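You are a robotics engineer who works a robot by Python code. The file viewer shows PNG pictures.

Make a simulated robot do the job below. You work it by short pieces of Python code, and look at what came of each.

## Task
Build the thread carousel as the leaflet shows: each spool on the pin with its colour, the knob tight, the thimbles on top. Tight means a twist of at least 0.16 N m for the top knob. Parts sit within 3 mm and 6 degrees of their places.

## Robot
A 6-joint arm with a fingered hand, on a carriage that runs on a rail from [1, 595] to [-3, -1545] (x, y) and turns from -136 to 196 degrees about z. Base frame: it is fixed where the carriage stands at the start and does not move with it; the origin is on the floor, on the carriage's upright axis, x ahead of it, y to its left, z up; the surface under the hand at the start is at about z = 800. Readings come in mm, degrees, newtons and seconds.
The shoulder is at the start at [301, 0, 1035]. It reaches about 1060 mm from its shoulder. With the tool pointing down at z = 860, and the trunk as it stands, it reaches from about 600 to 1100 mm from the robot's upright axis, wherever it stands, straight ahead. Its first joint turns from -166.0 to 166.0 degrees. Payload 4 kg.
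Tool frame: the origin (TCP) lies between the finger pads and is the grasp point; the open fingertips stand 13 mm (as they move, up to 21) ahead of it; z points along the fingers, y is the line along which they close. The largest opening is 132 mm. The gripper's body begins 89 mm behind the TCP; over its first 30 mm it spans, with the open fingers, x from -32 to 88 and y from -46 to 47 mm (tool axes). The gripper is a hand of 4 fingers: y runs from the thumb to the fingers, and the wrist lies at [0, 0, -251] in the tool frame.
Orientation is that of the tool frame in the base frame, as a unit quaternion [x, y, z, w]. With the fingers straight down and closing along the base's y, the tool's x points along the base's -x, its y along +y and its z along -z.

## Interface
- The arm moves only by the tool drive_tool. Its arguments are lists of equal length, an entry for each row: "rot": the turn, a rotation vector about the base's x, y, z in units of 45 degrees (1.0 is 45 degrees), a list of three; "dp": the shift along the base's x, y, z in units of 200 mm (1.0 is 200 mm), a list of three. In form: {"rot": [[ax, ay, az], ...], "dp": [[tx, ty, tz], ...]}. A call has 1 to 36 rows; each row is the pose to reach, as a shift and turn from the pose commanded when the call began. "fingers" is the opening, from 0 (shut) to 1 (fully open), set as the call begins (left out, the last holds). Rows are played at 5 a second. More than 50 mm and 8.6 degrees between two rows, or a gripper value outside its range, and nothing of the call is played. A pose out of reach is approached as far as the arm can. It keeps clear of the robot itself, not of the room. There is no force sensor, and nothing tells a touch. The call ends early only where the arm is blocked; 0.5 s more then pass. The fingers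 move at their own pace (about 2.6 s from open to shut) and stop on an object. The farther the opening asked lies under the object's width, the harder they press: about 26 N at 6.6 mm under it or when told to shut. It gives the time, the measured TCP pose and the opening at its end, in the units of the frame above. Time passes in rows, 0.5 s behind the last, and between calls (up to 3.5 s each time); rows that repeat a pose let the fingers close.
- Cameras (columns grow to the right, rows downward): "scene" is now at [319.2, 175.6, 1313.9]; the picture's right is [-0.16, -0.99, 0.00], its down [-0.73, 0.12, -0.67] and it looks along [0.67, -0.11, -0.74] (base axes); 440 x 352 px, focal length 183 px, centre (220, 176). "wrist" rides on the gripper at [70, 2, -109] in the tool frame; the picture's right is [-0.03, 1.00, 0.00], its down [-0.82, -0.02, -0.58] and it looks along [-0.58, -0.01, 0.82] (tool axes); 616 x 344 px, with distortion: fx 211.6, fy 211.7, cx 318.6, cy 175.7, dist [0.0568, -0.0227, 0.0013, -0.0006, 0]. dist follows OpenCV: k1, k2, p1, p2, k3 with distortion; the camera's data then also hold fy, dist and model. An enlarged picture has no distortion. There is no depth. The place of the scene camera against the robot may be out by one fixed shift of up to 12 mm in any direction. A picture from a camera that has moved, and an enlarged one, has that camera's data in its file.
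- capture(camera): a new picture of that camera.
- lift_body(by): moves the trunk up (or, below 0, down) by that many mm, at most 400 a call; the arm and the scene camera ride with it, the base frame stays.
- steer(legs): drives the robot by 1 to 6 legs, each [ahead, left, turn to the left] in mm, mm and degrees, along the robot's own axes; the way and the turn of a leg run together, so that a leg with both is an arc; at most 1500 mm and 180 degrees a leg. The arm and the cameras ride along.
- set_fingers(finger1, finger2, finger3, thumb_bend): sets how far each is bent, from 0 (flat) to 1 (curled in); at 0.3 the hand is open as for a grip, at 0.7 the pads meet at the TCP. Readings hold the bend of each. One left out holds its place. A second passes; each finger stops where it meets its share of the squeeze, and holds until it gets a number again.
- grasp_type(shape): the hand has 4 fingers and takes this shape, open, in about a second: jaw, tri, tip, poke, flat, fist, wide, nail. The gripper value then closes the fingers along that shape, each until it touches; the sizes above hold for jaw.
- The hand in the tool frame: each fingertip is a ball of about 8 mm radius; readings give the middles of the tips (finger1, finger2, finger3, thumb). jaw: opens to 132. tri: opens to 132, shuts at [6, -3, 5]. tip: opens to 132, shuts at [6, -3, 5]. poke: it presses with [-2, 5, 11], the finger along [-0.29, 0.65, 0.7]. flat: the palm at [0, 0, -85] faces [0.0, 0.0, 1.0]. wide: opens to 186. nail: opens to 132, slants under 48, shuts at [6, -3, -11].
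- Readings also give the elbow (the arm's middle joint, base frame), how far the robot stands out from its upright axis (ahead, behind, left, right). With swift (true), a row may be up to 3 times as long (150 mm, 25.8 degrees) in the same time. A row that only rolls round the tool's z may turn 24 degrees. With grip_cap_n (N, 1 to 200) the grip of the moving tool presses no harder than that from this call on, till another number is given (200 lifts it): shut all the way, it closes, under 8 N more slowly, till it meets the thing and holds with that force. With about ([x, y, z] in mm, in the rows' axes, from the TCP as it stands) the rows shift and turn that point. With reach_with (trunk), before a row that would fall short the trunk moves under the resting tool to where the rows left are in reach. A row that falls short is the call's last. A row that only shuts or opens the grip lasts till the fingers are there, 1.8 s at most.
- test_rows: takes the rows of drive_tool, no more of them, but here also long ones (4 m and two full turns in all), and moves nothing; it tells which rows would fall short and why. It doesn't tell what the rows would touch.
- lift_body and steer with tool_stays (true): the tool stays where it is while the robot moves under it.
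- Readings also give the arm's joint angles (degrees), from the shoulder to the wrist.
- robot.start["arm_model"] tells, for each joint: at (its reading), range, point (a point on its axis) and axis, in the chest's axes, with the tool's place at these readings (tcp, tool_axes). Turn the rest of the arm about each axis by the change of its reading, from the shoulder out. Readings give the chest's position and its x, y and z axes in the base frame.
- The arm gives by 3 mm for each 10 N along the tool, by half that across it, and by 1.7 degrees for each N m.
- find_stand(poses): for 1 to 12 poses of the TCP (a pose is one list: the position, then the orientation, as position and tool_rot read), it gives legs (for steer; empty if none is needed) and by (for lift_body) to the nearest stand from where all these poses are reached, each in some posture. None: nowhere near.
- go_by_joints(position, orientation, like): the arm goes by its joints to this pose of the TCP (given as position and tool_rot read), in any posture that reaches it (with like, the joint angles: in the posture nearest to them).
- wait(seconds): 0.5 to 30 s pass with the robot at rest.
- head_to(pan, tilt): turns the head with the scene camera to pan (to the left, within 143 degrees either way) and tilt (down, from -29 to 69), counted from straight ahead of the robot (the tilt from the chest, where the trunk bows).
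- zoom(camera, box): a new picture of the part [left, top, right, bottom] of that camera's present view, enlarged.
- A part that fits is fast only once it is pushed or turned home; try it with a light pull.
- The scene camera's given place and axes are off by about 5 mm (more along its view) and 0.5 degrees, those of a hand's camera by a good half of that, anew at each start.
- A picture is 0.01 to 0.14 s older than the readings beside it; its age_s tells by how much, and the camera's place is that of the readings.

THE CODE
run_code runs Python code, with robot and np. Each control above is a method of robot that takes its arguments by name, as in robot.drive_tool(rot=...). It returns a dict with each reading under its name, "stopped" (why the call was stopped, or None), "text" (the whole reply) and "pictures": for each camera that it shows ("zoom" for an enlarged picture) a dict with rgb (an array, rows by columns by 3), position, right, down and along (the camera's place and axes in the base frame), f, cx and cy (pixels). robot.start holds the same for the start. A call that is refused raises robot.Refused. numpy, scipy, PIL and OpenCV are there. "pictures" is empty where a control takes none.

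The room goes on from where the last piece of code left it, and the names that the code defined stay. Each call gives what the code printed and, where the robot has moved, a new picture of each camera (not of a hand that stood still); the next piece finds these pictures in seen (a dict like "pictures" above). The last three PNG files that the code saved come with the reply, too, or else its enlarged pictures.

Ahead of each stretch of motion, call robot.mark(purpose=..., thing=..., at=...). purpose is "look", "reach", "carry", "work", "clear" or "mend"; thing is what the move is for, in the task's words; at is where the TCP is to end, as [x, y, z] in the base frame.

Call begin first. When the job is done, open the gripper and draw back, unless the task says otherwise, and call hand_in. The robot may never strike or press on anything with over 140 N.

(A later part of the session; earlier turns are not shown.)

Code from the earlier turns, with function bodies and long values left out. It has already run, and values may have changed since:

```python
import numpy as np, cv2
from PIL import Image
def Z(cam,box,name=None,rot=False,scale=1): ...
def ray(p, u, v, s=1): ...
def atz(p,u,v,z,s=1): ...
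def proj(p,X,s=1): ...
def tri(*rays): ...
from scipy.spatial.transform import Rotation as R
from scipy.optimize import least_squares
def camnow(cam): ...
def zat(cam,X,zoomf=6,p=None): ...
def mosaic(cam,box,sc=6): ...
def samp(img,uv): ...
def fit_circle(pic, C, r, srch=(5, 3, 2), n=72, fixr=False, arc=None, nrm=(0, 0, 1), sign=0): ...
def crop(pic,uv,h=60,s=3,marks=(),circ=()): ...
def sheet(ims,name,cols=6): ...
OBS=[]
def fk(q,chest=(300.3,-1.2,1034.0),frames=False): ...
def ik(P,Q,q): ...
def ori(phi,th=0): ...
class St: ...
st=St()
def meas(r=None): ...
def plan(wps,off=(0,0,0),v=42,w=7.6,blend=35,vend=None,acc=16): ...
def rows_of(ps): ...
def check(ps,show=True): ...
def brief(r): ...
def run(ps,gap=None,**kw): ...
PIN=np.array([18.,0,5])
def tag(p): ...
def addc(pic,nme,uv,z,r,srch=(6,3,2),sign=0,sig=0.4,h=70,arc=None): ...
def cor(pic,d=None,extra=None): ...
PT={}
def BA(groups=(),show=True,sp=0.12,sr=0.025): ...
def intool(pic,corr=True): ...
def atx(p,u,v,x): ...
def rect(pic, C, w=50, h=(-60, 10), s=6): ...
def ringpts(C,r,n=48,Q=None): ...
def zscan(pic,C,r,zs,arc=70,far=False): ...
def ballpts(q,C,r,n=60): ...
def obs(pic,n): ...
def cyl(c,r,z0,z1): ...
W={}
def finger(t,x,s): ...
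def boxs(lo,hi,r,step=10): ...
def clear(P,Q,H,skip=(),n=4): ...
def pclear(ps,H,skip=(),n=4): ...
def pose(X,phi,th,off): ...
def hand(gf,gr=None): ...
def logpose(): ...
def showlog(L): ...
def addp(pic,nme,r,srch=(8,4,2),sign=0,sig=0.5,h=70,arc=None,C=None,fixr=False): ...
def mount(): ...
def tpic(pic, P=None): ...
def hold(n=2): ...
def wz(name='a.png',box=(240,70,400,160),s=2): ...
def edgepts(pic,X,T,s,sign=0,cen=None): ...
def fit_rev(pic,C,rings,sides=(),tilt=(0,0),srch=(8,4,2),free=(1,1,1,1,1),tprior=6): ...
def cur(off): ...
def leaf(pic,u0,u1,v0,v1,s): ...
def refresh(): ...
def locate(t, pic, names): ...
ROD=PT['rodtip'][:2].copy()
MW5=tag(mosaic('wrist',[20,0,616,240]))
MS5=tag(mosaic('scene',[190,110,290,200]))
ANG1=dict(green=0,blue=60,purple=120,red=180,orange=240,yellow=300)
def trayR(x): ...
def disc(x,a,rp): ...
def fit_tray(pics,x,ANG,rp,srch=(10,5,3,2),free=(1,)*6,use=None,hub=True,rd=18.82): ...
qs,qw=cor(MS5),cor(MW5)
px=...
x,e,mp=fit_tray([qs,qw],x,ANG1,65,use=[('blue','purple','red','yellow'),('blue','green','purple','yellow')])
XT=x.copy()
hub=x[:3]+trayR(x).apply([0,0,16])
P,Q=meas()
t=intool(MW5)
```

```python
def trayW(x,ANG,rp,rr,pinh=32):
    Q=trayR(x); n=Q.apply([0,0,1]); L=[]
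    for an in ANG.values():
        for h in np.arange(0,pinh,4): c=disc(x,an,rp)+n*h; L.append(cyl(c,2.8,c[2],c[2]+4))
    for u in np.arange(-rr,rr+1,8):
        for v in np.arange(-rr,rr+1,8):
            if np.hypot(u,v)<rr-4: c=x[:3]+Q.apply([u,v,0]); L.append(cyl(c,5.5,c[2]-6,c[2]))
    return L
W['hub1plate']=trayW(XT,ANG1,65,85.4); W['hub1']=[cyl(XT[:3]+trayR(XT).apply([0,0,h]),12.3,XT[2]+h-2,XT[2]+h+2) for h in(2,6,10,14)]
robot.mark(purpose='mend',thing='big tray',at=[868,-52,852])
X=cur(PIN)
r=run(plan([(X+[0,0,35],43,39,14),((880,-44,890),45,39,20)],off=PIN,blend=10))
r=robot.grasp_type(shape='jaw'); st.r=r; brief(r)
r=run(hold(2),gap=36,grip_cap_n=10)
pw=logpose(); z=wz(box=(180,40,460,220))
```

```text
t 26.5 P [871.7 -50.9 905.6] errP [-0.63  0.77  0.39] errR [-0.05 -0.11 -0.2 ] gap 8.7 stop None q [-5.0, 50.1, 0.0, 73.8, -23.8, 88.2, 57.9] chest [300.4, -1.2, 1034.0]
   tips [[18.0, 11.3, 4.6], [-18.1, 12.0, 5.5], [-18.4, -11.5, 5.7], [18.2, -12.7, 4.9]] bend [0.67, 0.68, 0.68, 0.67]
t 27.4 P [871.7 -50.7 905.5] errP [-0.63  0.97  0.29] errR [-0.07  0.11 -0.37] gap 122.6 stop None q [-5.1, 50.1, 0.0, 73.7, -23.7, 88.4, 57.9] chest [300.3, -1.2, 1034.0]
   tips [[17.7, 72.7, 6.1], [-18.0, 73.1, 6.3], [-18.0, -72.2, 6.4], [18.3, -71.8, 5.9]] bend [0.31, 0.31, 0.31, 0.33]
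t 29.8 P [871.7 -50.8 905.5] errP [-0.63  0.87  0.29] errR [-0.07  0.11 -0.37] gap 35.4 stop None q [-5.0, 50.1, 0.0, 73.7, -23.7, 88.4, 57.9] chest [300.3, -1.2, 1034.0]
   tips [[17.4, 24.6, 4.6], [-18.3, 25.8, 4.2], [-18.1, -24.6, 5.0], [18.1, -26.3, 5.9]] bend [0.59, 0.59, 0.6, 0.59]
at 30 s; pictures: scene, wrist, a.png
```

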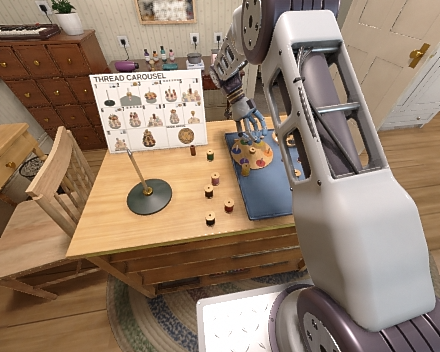

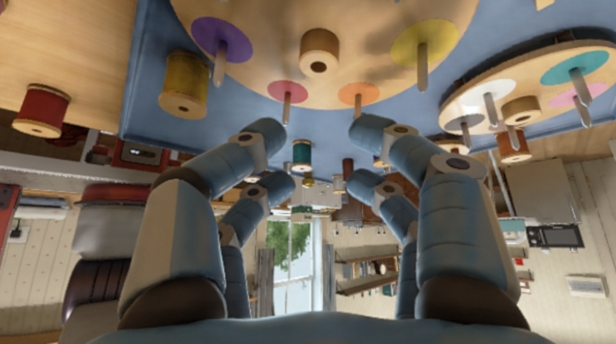

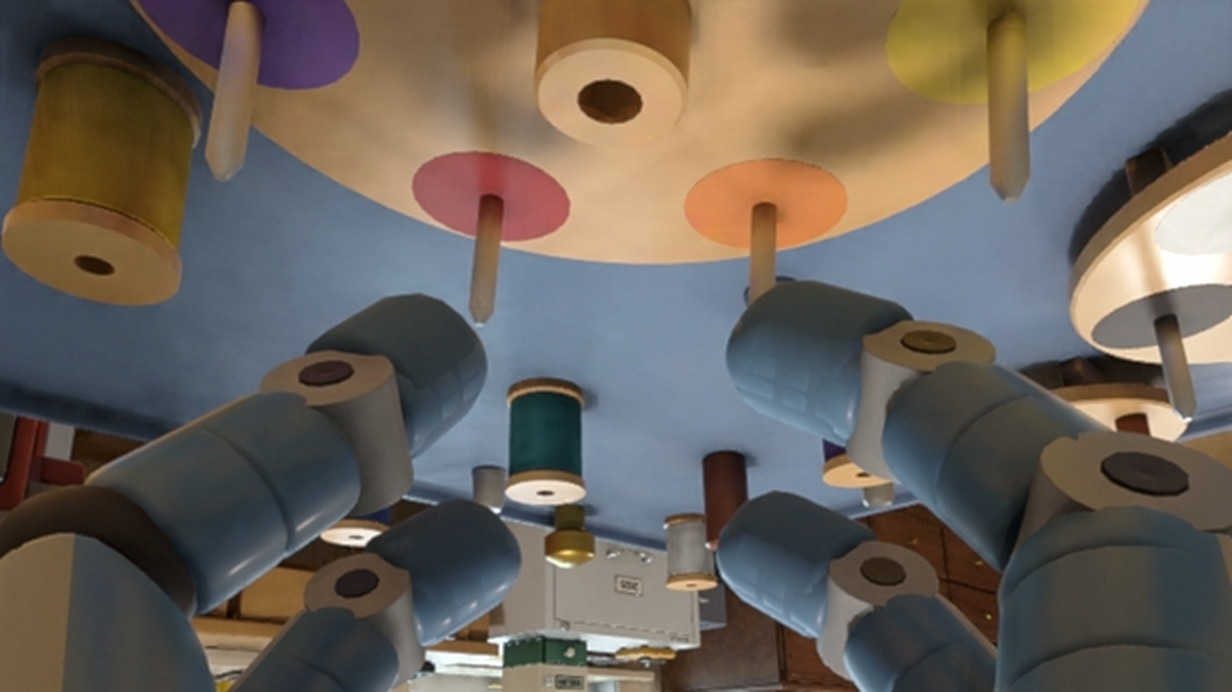

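```python
st.tl=np.zeros(2)
def ori(phi,th=0,tl=(0,0)):
    f,t=np.radians(phi),np.radians(th)
    z=np.array([-np.sin(t)*np.cos(f),-np.sin(t)*np.sin(f),-np.cos(t)]); x=np.array([np.cos(t)*np.cos(f),np.cos(t)*np.sin(f),-np.sin(t)])
    return R.from_rotvec(np.radians([tl[0],tl[1],0]))*R.from_matrix(np.stack([x,np.cross(z,x),z],1))
def plan(wps,off=(0,0,0),v=42,w=7.6,blend=35,vend=None,acc=16):
    """wps: (point, phi, th[, vmax[, tilt]]) for the tool point `off`; corners are rounded; returns TCP poses by row"""
    off=np.array(off,float)
    K=np.array([np.r_[st.P+st.Q.apply(off),st.phi,st.th,st.tl]]+[np.r_[np.array(a[0],float),a[1],a[2],a[4] if len(a)>4 else (0,0)] for a in wps])
    V=[a[3] if len(a)>3 and a[3] else v for a in wps]
    L=np.linalg.norm(np.diff(K[:,:3],axis=0),axis=1)
    dense=[];dv=[];prev=K[0]
    for i in range(1,len(K)):
        if i<len(K)-1 and L[i-1]>1e-6 and L[i]>1e-6:
            b=min(blend,0.45*L[i-1],0.45*L[i])
            A=K[i]+(K[i-1]-K[i])*b/L[i-1]; B=K[i]+(K[i+1]-K[i])*b/L[i]
            for s in np.linspace(0,1,80,endpoint=False): dense.append(prev+(A-prev)*s); dv.append(V[i-1])
            for s in np.linspace(0,1,40,endpoint=False): dense.append((1-s)**2*A+2*s*(1-s)*K[i]+s*s*B); dv.append(V[i-1]+(V[i]-V[i-1])*s)
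            prev=B
        else:
            for s in np.linspace(0,1,80,endpoint=False): dense.append(prev+(K[i]-prev)*s); dv.append(V[i-1])
            prev=K[i]
    dense.append(K[-1]); dense=np.array(dense); dv=np.array(dv)
    d=np.diff(dense,axis=0); dl=np.linalg.norm(d[:,:3],axis=1); da=np.hypot(d[:,3],np.abs(d[:,4])+np.hypot(d[:,5],d[:,6]))
    dl2=dl+np.radians(da)*np.linalg.norm(off)
    ds=np.maximum(dl2,da*v/w)+1e-9
    lim=np.where(dl2>1e-9,np.minimum(v,dv*ds/np.maximum(dl2,1e-9)),v)
    sp=np.r_[min(lim[0],acc*0.4),np.minimum(lim[1:],lim[:-1]),min(lim[-1],vend or acc*0.3)]
    for i in range(len(ds)): sp[i+1]=min(sp[i+1],np.sqrt(sp[i]**2+2*acc*ds[i]))
    for i in range(len(ds)-1,-1,-1): sp[i]=min(sp[i],np.sqrt(sp[i+1]**2+2*acc*ds[i]))
    T=np.r_[0,np.cumsum(2*ds/(sp[1:]+sp[:-1]))]; n=max(1,int(np.ceil(T[-1]-0.05)))
    rows=np.stack([np.interp(np.linspace(0,T[-1],n+1)[1:],T,dense[:,c]) for c in range(7)],1)
    return [(k[:3]-ori(k[3],k[4],k[5:]).apply(off),ori(k[3],k[4],k[5:]),k[3],k[4],k[5:]) for k in rows]
def hold(n=2): return [(st.P.copy(),st.Q,st.phi,st.th,st.tl)]*n
def run(ps,gap=None,**kw):
    for i in range(0,len(ps),36):
        c=ps[i:i+36]; a=rows_of(c)
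        if gap is not None and i==0: a['fingers']=float(gap/132)
        r=robot.drive_tool(**a,**(kw if i==0 else {})); st.r=r
        st.P,st.Q,st.phi,st.th,st.tl=c[-1]
        if r['stopped']: print('STOPPED',r['text']); break
    brief(r); return r
MW6=tag(mosaic('wrist',[150,0,500,130]))
t=tpic(MW6); x,e,mp=fit_tray([t],XT,ANG1,65,srch=(14,8,4,2),use=[('purple','yellow','red','orange')]); print(x.round(2),e,'shift',t['position']-cor(MW6)['position'])
XT=x.copy(); Qx=trayR(XT); n_=Qx.apply([0,0,1]); ph=XT[5]+30; tl=XT[3:5].copy()
u_=R.from_rotvec(np.radians([*tl,0])).apply([np.cos(np.radians(ph)),np.sin(np.radians(ph)),0])
Gp=XT[:3]+n_*11.5-u_*2; print(Gp)
ps=plan([(Gp+n_*30,ph,39,None,tl),(Gp,ph,39,8,tl)],off=PIN); check(ps); print(pclear(ps,hand(36),(),8))
print('yellow',fit_circle(cor(MW6),PT['yellow'],3.5,srch=(12,6,2),sign=1)[:3],PT['yellow'])
```

```text
[ 8.809e+02 -4.568e+01  8.244e+02 -3.000e-02 -6.920e+00  1.634e+01] 0.71 shift [ 1.41836991 -1.66638182  0.19458202]
[878.13996058 -47.12475955 835.64599771]
5 rows; end q [ -5.  50.  82. -26.  75.  64.] margins [159.  68.  65. 138.  31. 108.] max step 7.1
[(3.0, 'f1', 'hub1plate', 4), (3.1, 'th', 'hub1plate', 4), (3.4, 'th', 'hub1', 4), (6.6, 'f1', 'hub1', 4), (15.3, 'f2', 'hub1plate', 4), (16.0, 'f3', 'hub1plate', 4), (23.0, 'f3', 'hub1', 4), (25.2, 'f2', 'hub1', 4)]
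yellow (array([780.83539904,   9.16888189, 847.62037399]), np.float64(3.60746767458812), 0.0788096728512761) [781.04806817   8.27285868 847.62037399]
at 30 s; pictures: 326_zoom.png, 327_zoom.png, 328_zoom.png
```

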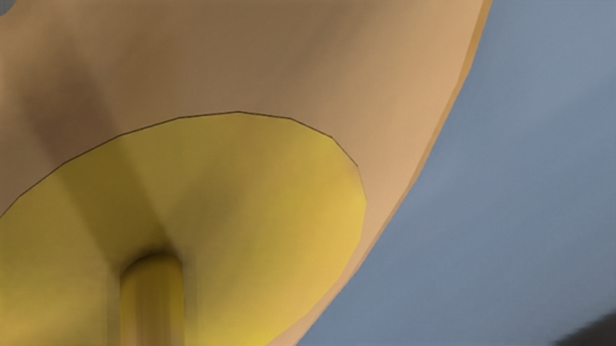

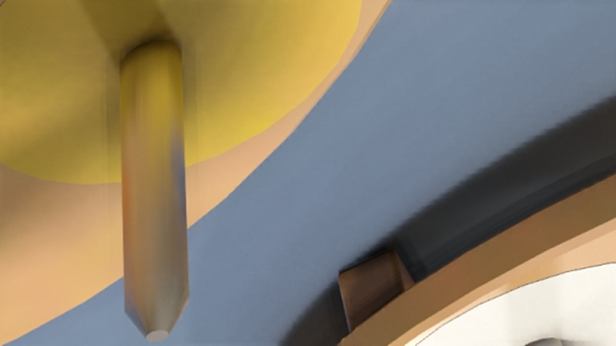

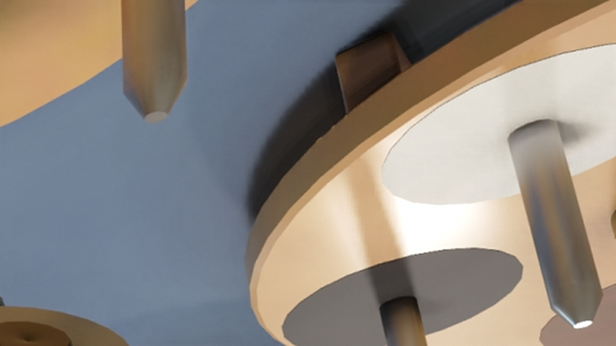

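```python
Gp=XT[:3]+n_*10.8-u_*2
r=run(plan([(Gp+n_*30,ph,39,None,tl),(Gp,ph,39,8,tl)],off=PIN))
pw=logpose()
MW7=tag(mosaic('wrist',[160,30,490,180]))
t=tpic(MW7); x,e,mp=fit_tray([t],XT,ANG1,65,srch=(14,8,4,2),use=[('purple','yellow','red','blue','green')]); print(x.round(2),e)
def rel(x,t):
    # pinch point in the tray's frame: toward the camera, along the closing line, above the plate
    d=st.P+t['Qt'].apply(PIN)-x[:3]; n=trayR(x).apply([0,0,1]); y=t['Qt'].apply([0,1,0]); u=np.cross(n,y); return np.array([d@u,d@y,d@n]).round(2)
print(rel(x,t))
tt=dict(t); 
mk=[ballpts(t,st.P+t['Qt'].apply(c),8) for c in st.r['fingertips']]
Image.fromarray(crop(MW7,proj(t,x[:3]+n_*12)[0],450,1.2,mk+mp)).save('a.png')
```

```text
t 31.3 P [869.1 -55.  850.2] errP [ 0.14 -0.04  1.05] errR [-0.06  0.17 -0.3 ] gap 35.9 stop None q [-5.2, 49.9, 0.0, 81.9, -25.9, 74.7, 63.7] chest [300.4, -1.2, 1034.0]
   tips [[18.6, 26.0, 5.0], [-18.3, 25.8, 4.2], [-18.1, -25.8, 4.6], [18.1, -26.3, 5.9]] bend [0.59, 0.59, 0.59, 0.59]
[ 8.7962e+02 -4.5740e+01  8.2317e+02  1.1000e-01 -6.9400e+00  1.6520e+01] 0.87
[-1.    0.99 11.83]
at 31 s; pictures: scene, wrist, a.png
```

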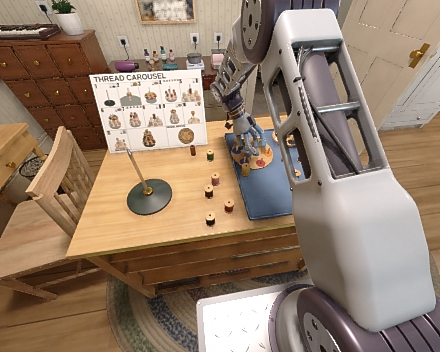

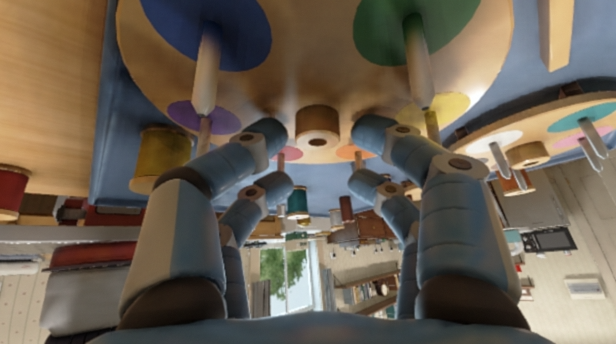

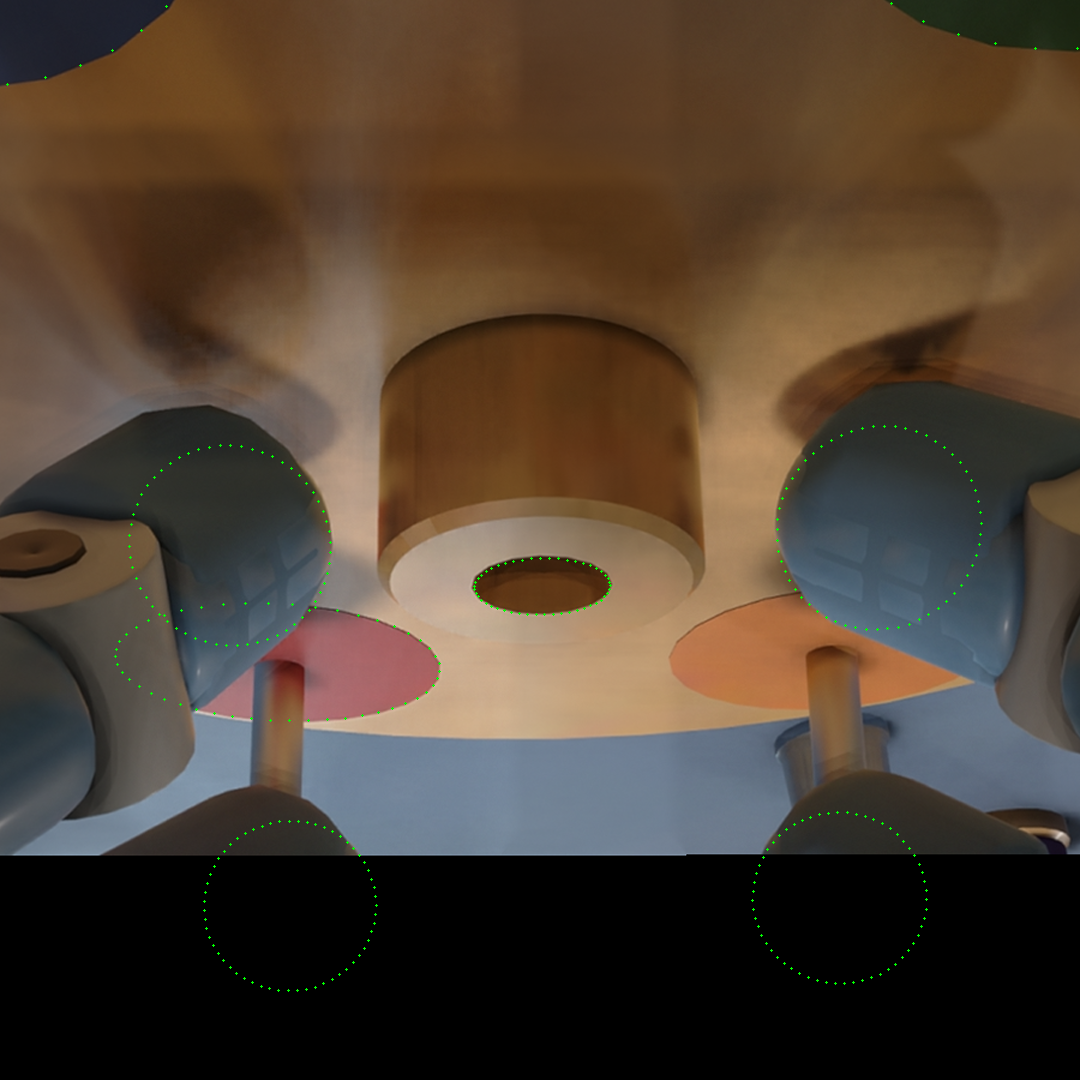

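```python
y_=st.Q.apply([0,1,0])
r=run(plan([(cur(PIN)-n_*2.2-u_*1.3-y_*1.0,ph,39,4,tl)],off=PIN))
r=run(hold(6),gap=17,grip_cap_n=7)
pw=logpose()
MW8=tag(mosaic('wrist',[160,30,490,180]))
t=tpic(MW8); x,e,mp=fit_tray([t],x,ANG1,65,srch=(14,8,4,2),use=[('purple','yellow','red','blue','green')]); print(x.round(2),e); print(rel(x,t))
mk=[ballpts(t,st.P+t['Qt'].apply(c),8) for c in st.r['fingertips']]
Image.fromarray(crop(MW8,proj(t,x[:3]+n_*12)[0],450,1.2,mk+mp)).save('a.png')
```

```text
t 31.7 P [869.1 -56.  850.3] errP [ 1.48 -0.79  3.52] errR [ 0.05 -0.01 -0.17] gap 35.7 stop None q [-5.2, 49.8, 0.0, 82.2, -26.0, 74.4, 63.9] chest [300.2, -1.2, 1034.1]
   tips [[18.6, 26.0, 5.0], [-18.3, 25.8, 4.2], [-18.1, -25.8, 4.6], [18.1, -26.3, 5.9]] bend [0.59, 0.59, 0.59, 0.59]
t 33.2 P [868.6 -55.8 849.9] errP [ 0.98 -0.59  3.12] errR [ 0.18  0.05 -0.09] gap 20.2 stop None q [-5.2, 49.8, 0.0, 82.3, -25.9, 74.4, 63.8] chest [300.2, -1.2, 1034.0]
   tips [[18.1, 19.1, 4.8], [-18.6, 7.9, 0.9], [-18.3, -8.8, 2.3], [18.2, -17.4, 4.7]] bend [0.64, 0.71, 0.71, 0.63]
[ 8.7952e+02 -4.5750e+01  8.2229e+02  9.0000e-02 -6.9700e+00  1.6560e+01] 0.91
[-2.14  0.12 10.51]
at 33 s; pictures: scene, wrist, a.png
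```

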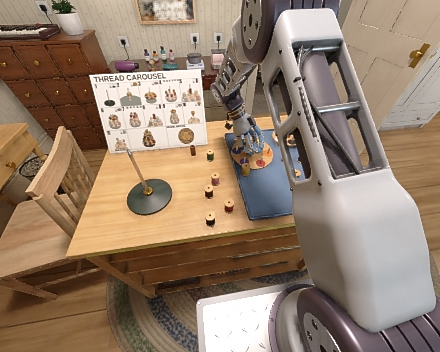

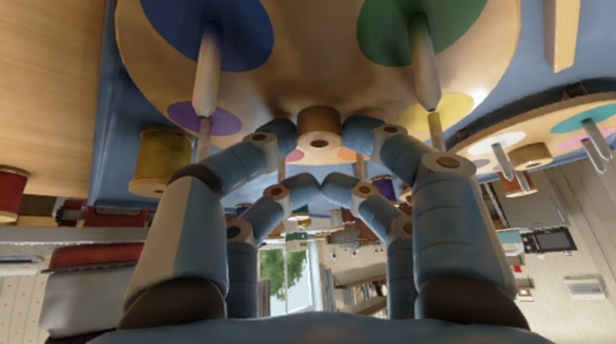

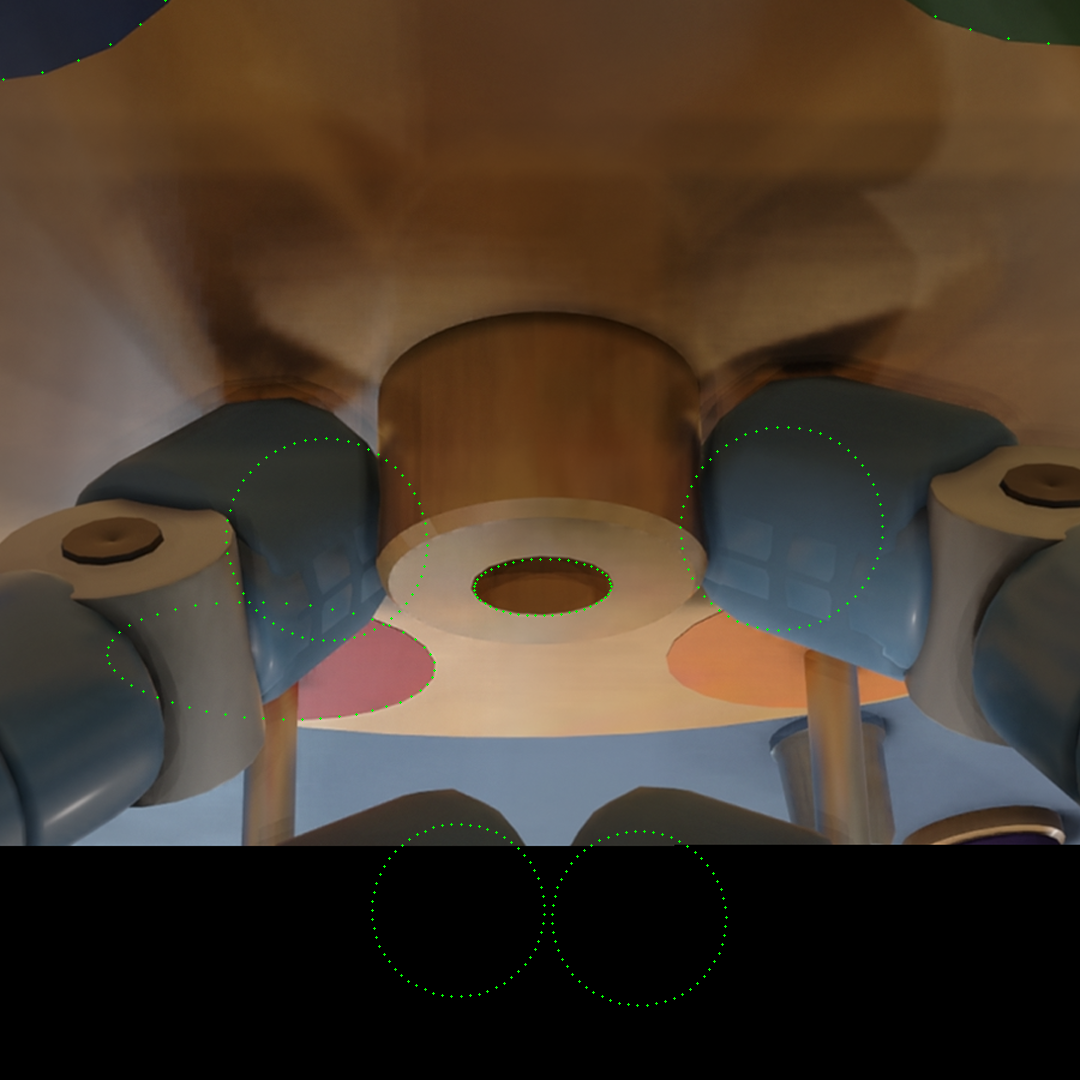

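```python
def tray_in_tool(x,t): return t['Qt'].inv().apply(x[:3]-st.P), t['Qt'].inv()*trayR(x)
def tray_from_tool(it,t):
    c=st.P+t['Qt'].apply(it[0]); Q=t['Qt']*it[1]; n=Q.apply([0,0,1]); a=np.cross([0,0,1],n); a=a/np.linalg.norm(a)*np.arcsin(np.linalg.norm(a))
    return np.r_[c,np.degrees(a[:2]),(R.from_rotvec(a).inv()*Q).as_rotvec(degrees=True)[2]]
IT=tray_in_tool(x,t); print(IT[0].round(2))
robot.mark(purpose='carry',thing='big tray',at=[738,352,865])
X=cur(PIN)
r=run(plan([(X+n_*8,ph,39,5,tl),(X+n_*8+[0,0,16],ph,39,6)],off=PIN,w=3,blend=4))
pw=logpose()
MW9=tag(mosaic('wrist',[160,30,490,180]))
t=tpic(MW9); x,e,mp=fit_tray([t],tray_from_tool(IT,t),ANG1,65,srch=(14,8,4,2),use=[('purple','yellow','red','blue','green')]); print(x.round(2),e); print(rel(x,t))
Image.fromarray(crop(MW9,proj(t,x[:3]+[0,0,12])[0],450,1.2,mp)).save('a.png')
```

```text
[26.3  -0.12 11.79]
t 34.8 P [867.8 -54.3 871.9] errP [-0.63  0.92  0.17] errR [-0.07 -0.19 -0.21] gap 18.7 stop None q [-5.0, 51.6, 0.0, 76.3, -24.7, 83.8, 58.7] chest [300.4, -1.2, 1034.0]
   tips [[17.6, 19.8, 5.1], [-17.9, 6.9, 2.3], [-18.3, -8.8, 2.3], [18.2, -17.4, 4.7]] bend [0.63, 0.71, 0.71, 0.64]
[ 8.7825e+02 -4.6150e+01  8.4531e+02  1.6000e-01 -1.7000e-01  1.6620e+01] 0.95
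[-2.41 -0.71 11.24]
at 35 s; pictures: scene, wrist, a.png
```

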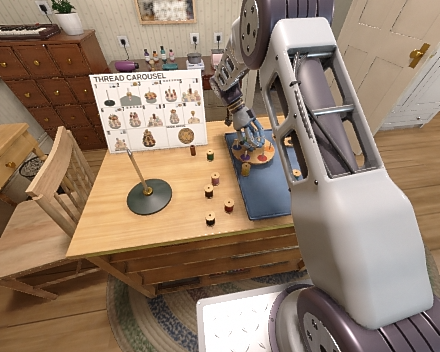

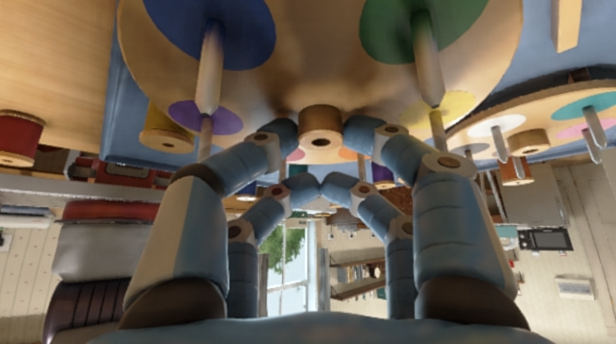

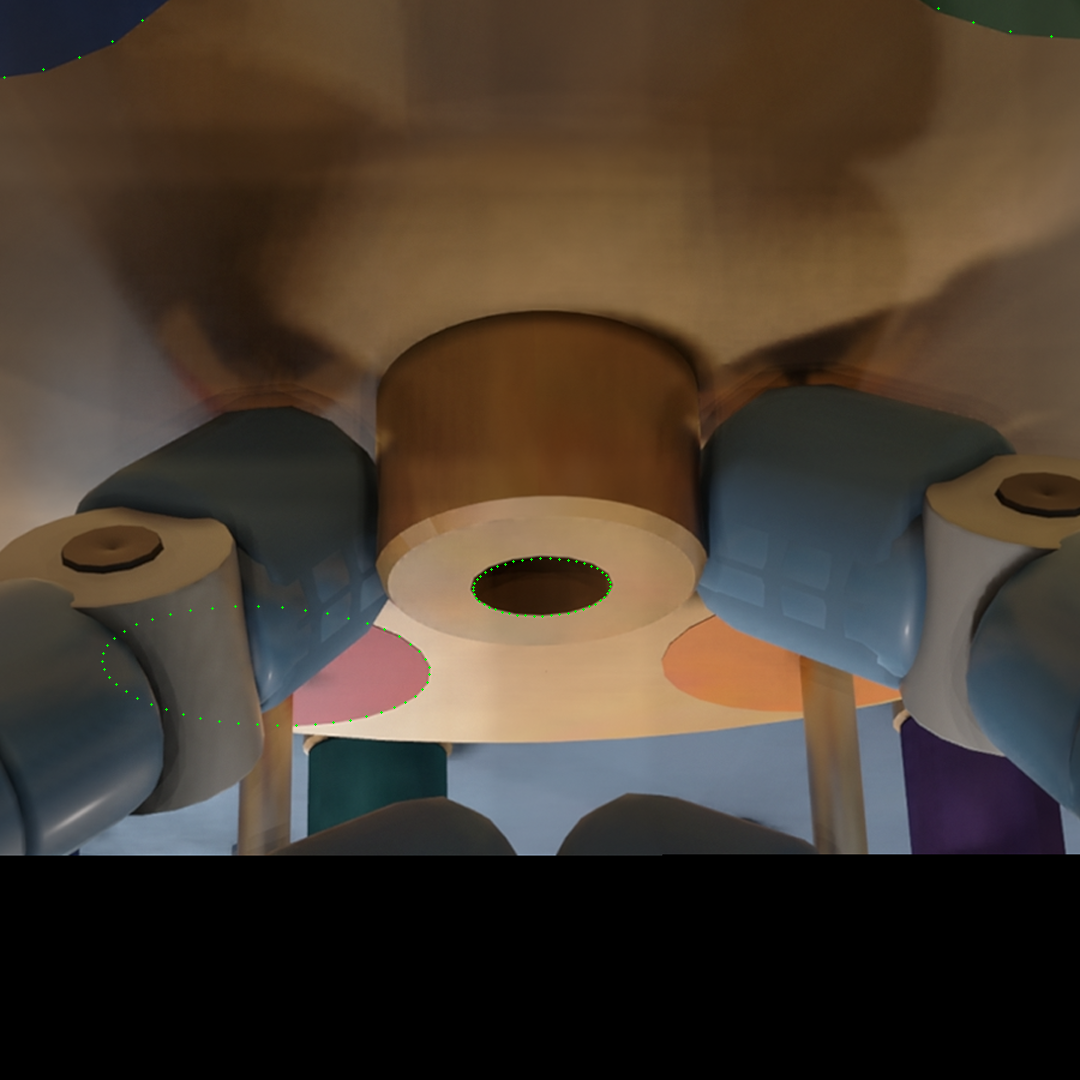

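```python
IT=tray_in_tool(x,t); OFF=IT[0]+IT[1].apply([0,0,-8]); print(OFF)
for k in('hub1','hub1plate'): W.pop(k,None)
def withpart(H,it,rr,z0,z1):
    H=dict(H); pts=[np.r_[it[0]+it[1].apply([r_*np.cos(a),r_*np.sin(a),z]),3] for r_ in np.linspace(10,rr-3,max(2,int(rr/10))) for a in np.linspace(0,6.283,48) for z in(z0+3,z1-3)]
    H['part']=np.array(pts); return H
PH=st.phi+105.4-x[5]; X=cur(OFF)
ps=plan([(X+[0,0,90],st.phi+5,39),((815,150,1045),90,39),((*ROD,1045),PH,39),((*ROD,1023),PH,39,8)],off=OFF,blend=60,v=36,w=6.5,acc=10); check(ps); print(pclear(ps[1:],withpart(hand(20,0),IT,85.4,-6,0),(),6))
```

```text
[32.00839487  0.67956554 18.41068164]
21 rows; end q [-55.  25.  94. -40.  73.  26.] margins [109.  67.  53. 124.  26. 114.] max step 3.7
[(15.2, 'part', 'rod', 19), (23.9, 'part', 'yellow', 0), (25.9, 'f1', 'rod', 19), (25.9, 'th', 'rod', 19), (52.0, 'part', 'th2', 0), (52.1, 'f2', 'rod', 19)]
at 35 s; pictures: none, as the robot has not moved
```

```python
r=run(ps)
pw=logpose()
def inhand_tray(ANG,rp,use,show='a.png',box=(160,30,490,180)):
    global IT
    M=tag(mosaic('wrist',list(box)))
    t=tpic(M); x,e,mp=fit_tray([t],tray_from_tool(IT,t),ANG,rp,srch=(14,8,4,2),use=[use]); print('tray',x.round(2),e,'pinch',rel(x,t),'bottom',(x[:3]+trayR(x).apply([0,0,-8])).round(2),'shift',(t['position']-cor(M)['position']).round(2))
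    IT=tray_in_tool(x,t)
    if show: Image.fromarray(crop(M,proj(t,x[:3]+[0,0,12])[0],450,1.0,mp)).save(show)
    return M,t,x
M,t,x=inhand_tray(ANG1,65,('purple','yellow','red','blue','green'))
zs=Z('scene',[70,90,190,200],'b.png',False,2); zs['cam']='scene'
```

```text
t 39.3 P [ 740.1  349.4 1057.4] errP [-0.31  0.08 -0.05] errR [ 0.04 -0.16 -0.53] gap 18.0 stop None q [-54.7, 25.4, 0.0, 93.7, -40.4, 73.5, 26.3] chest [300.4, -1.1, 1033.9]
   tips [[18.6, 15.5, 4.5], [-17.2, 16.1, 4.7], [-18.3, -15.2, 4.7], [18.2, -15.7, 5.0]] bend [0.65, 0.65, 0.65, 0.64]
tray [ 7.3076e+02  3.6045e+02  1.0321e+03 -1.4900e+00  3.3000e-01  1.0464e+02] 1.06 pinch [-4.03 -0.86 10.04] bottom [ 730.71  360.24 1024.1 ] shift [ 0.07 -0.74  0.63]
at 39 s; pictures: scene, wrist, a.png, b.png
```

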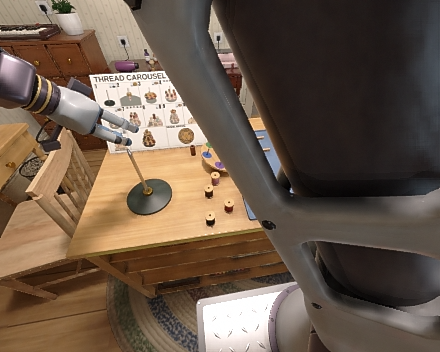

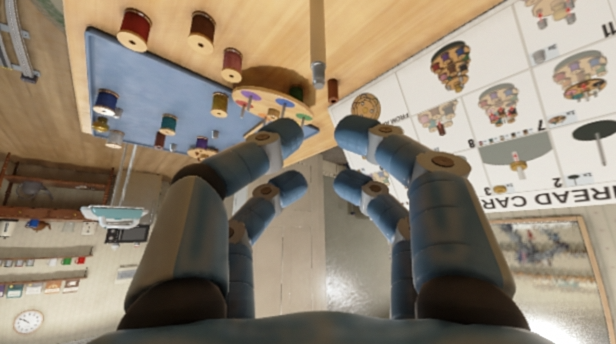

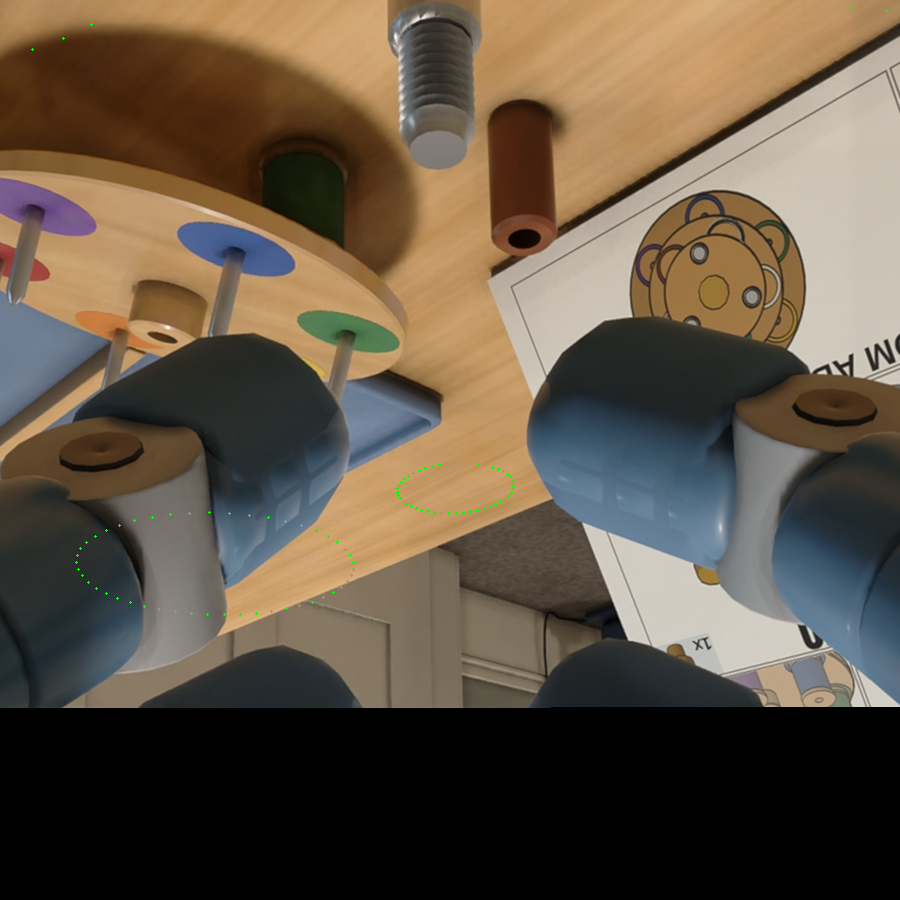

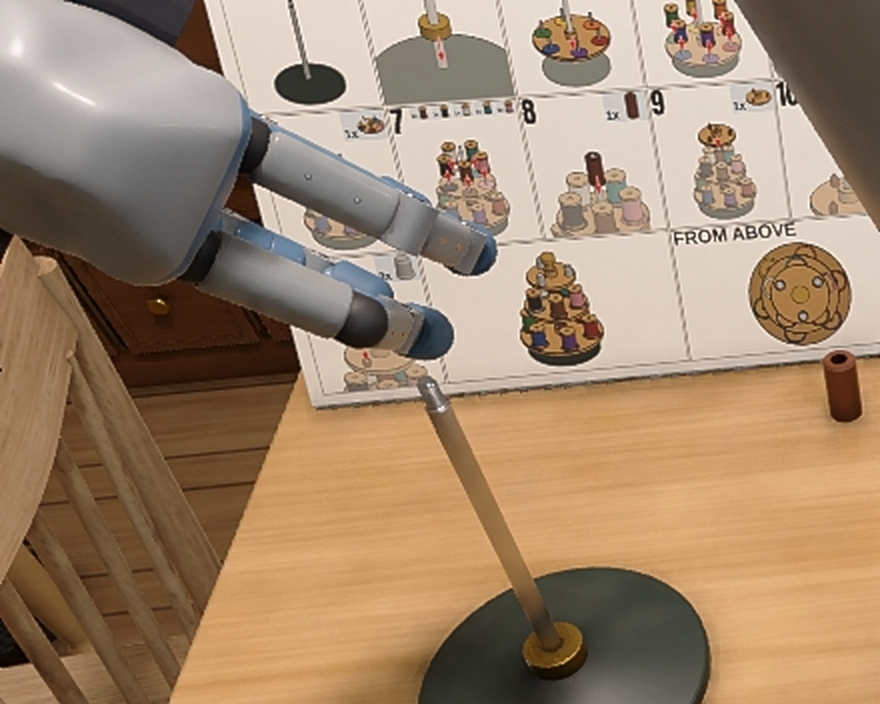

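```python
MW10=tag(mosaic('wrist',[70,0,400,180]))
MS10=tag(mosaic('scene',[170,120,290,235]))
Image.fromarray(MW10['rgb']).save('w.png')
Image.fromarray(MS10['rgb']).resize((1080,1035),Image.LANCZOS).save('a.png')
```

```text
at 39 s; pictures: w.png, a.png
```

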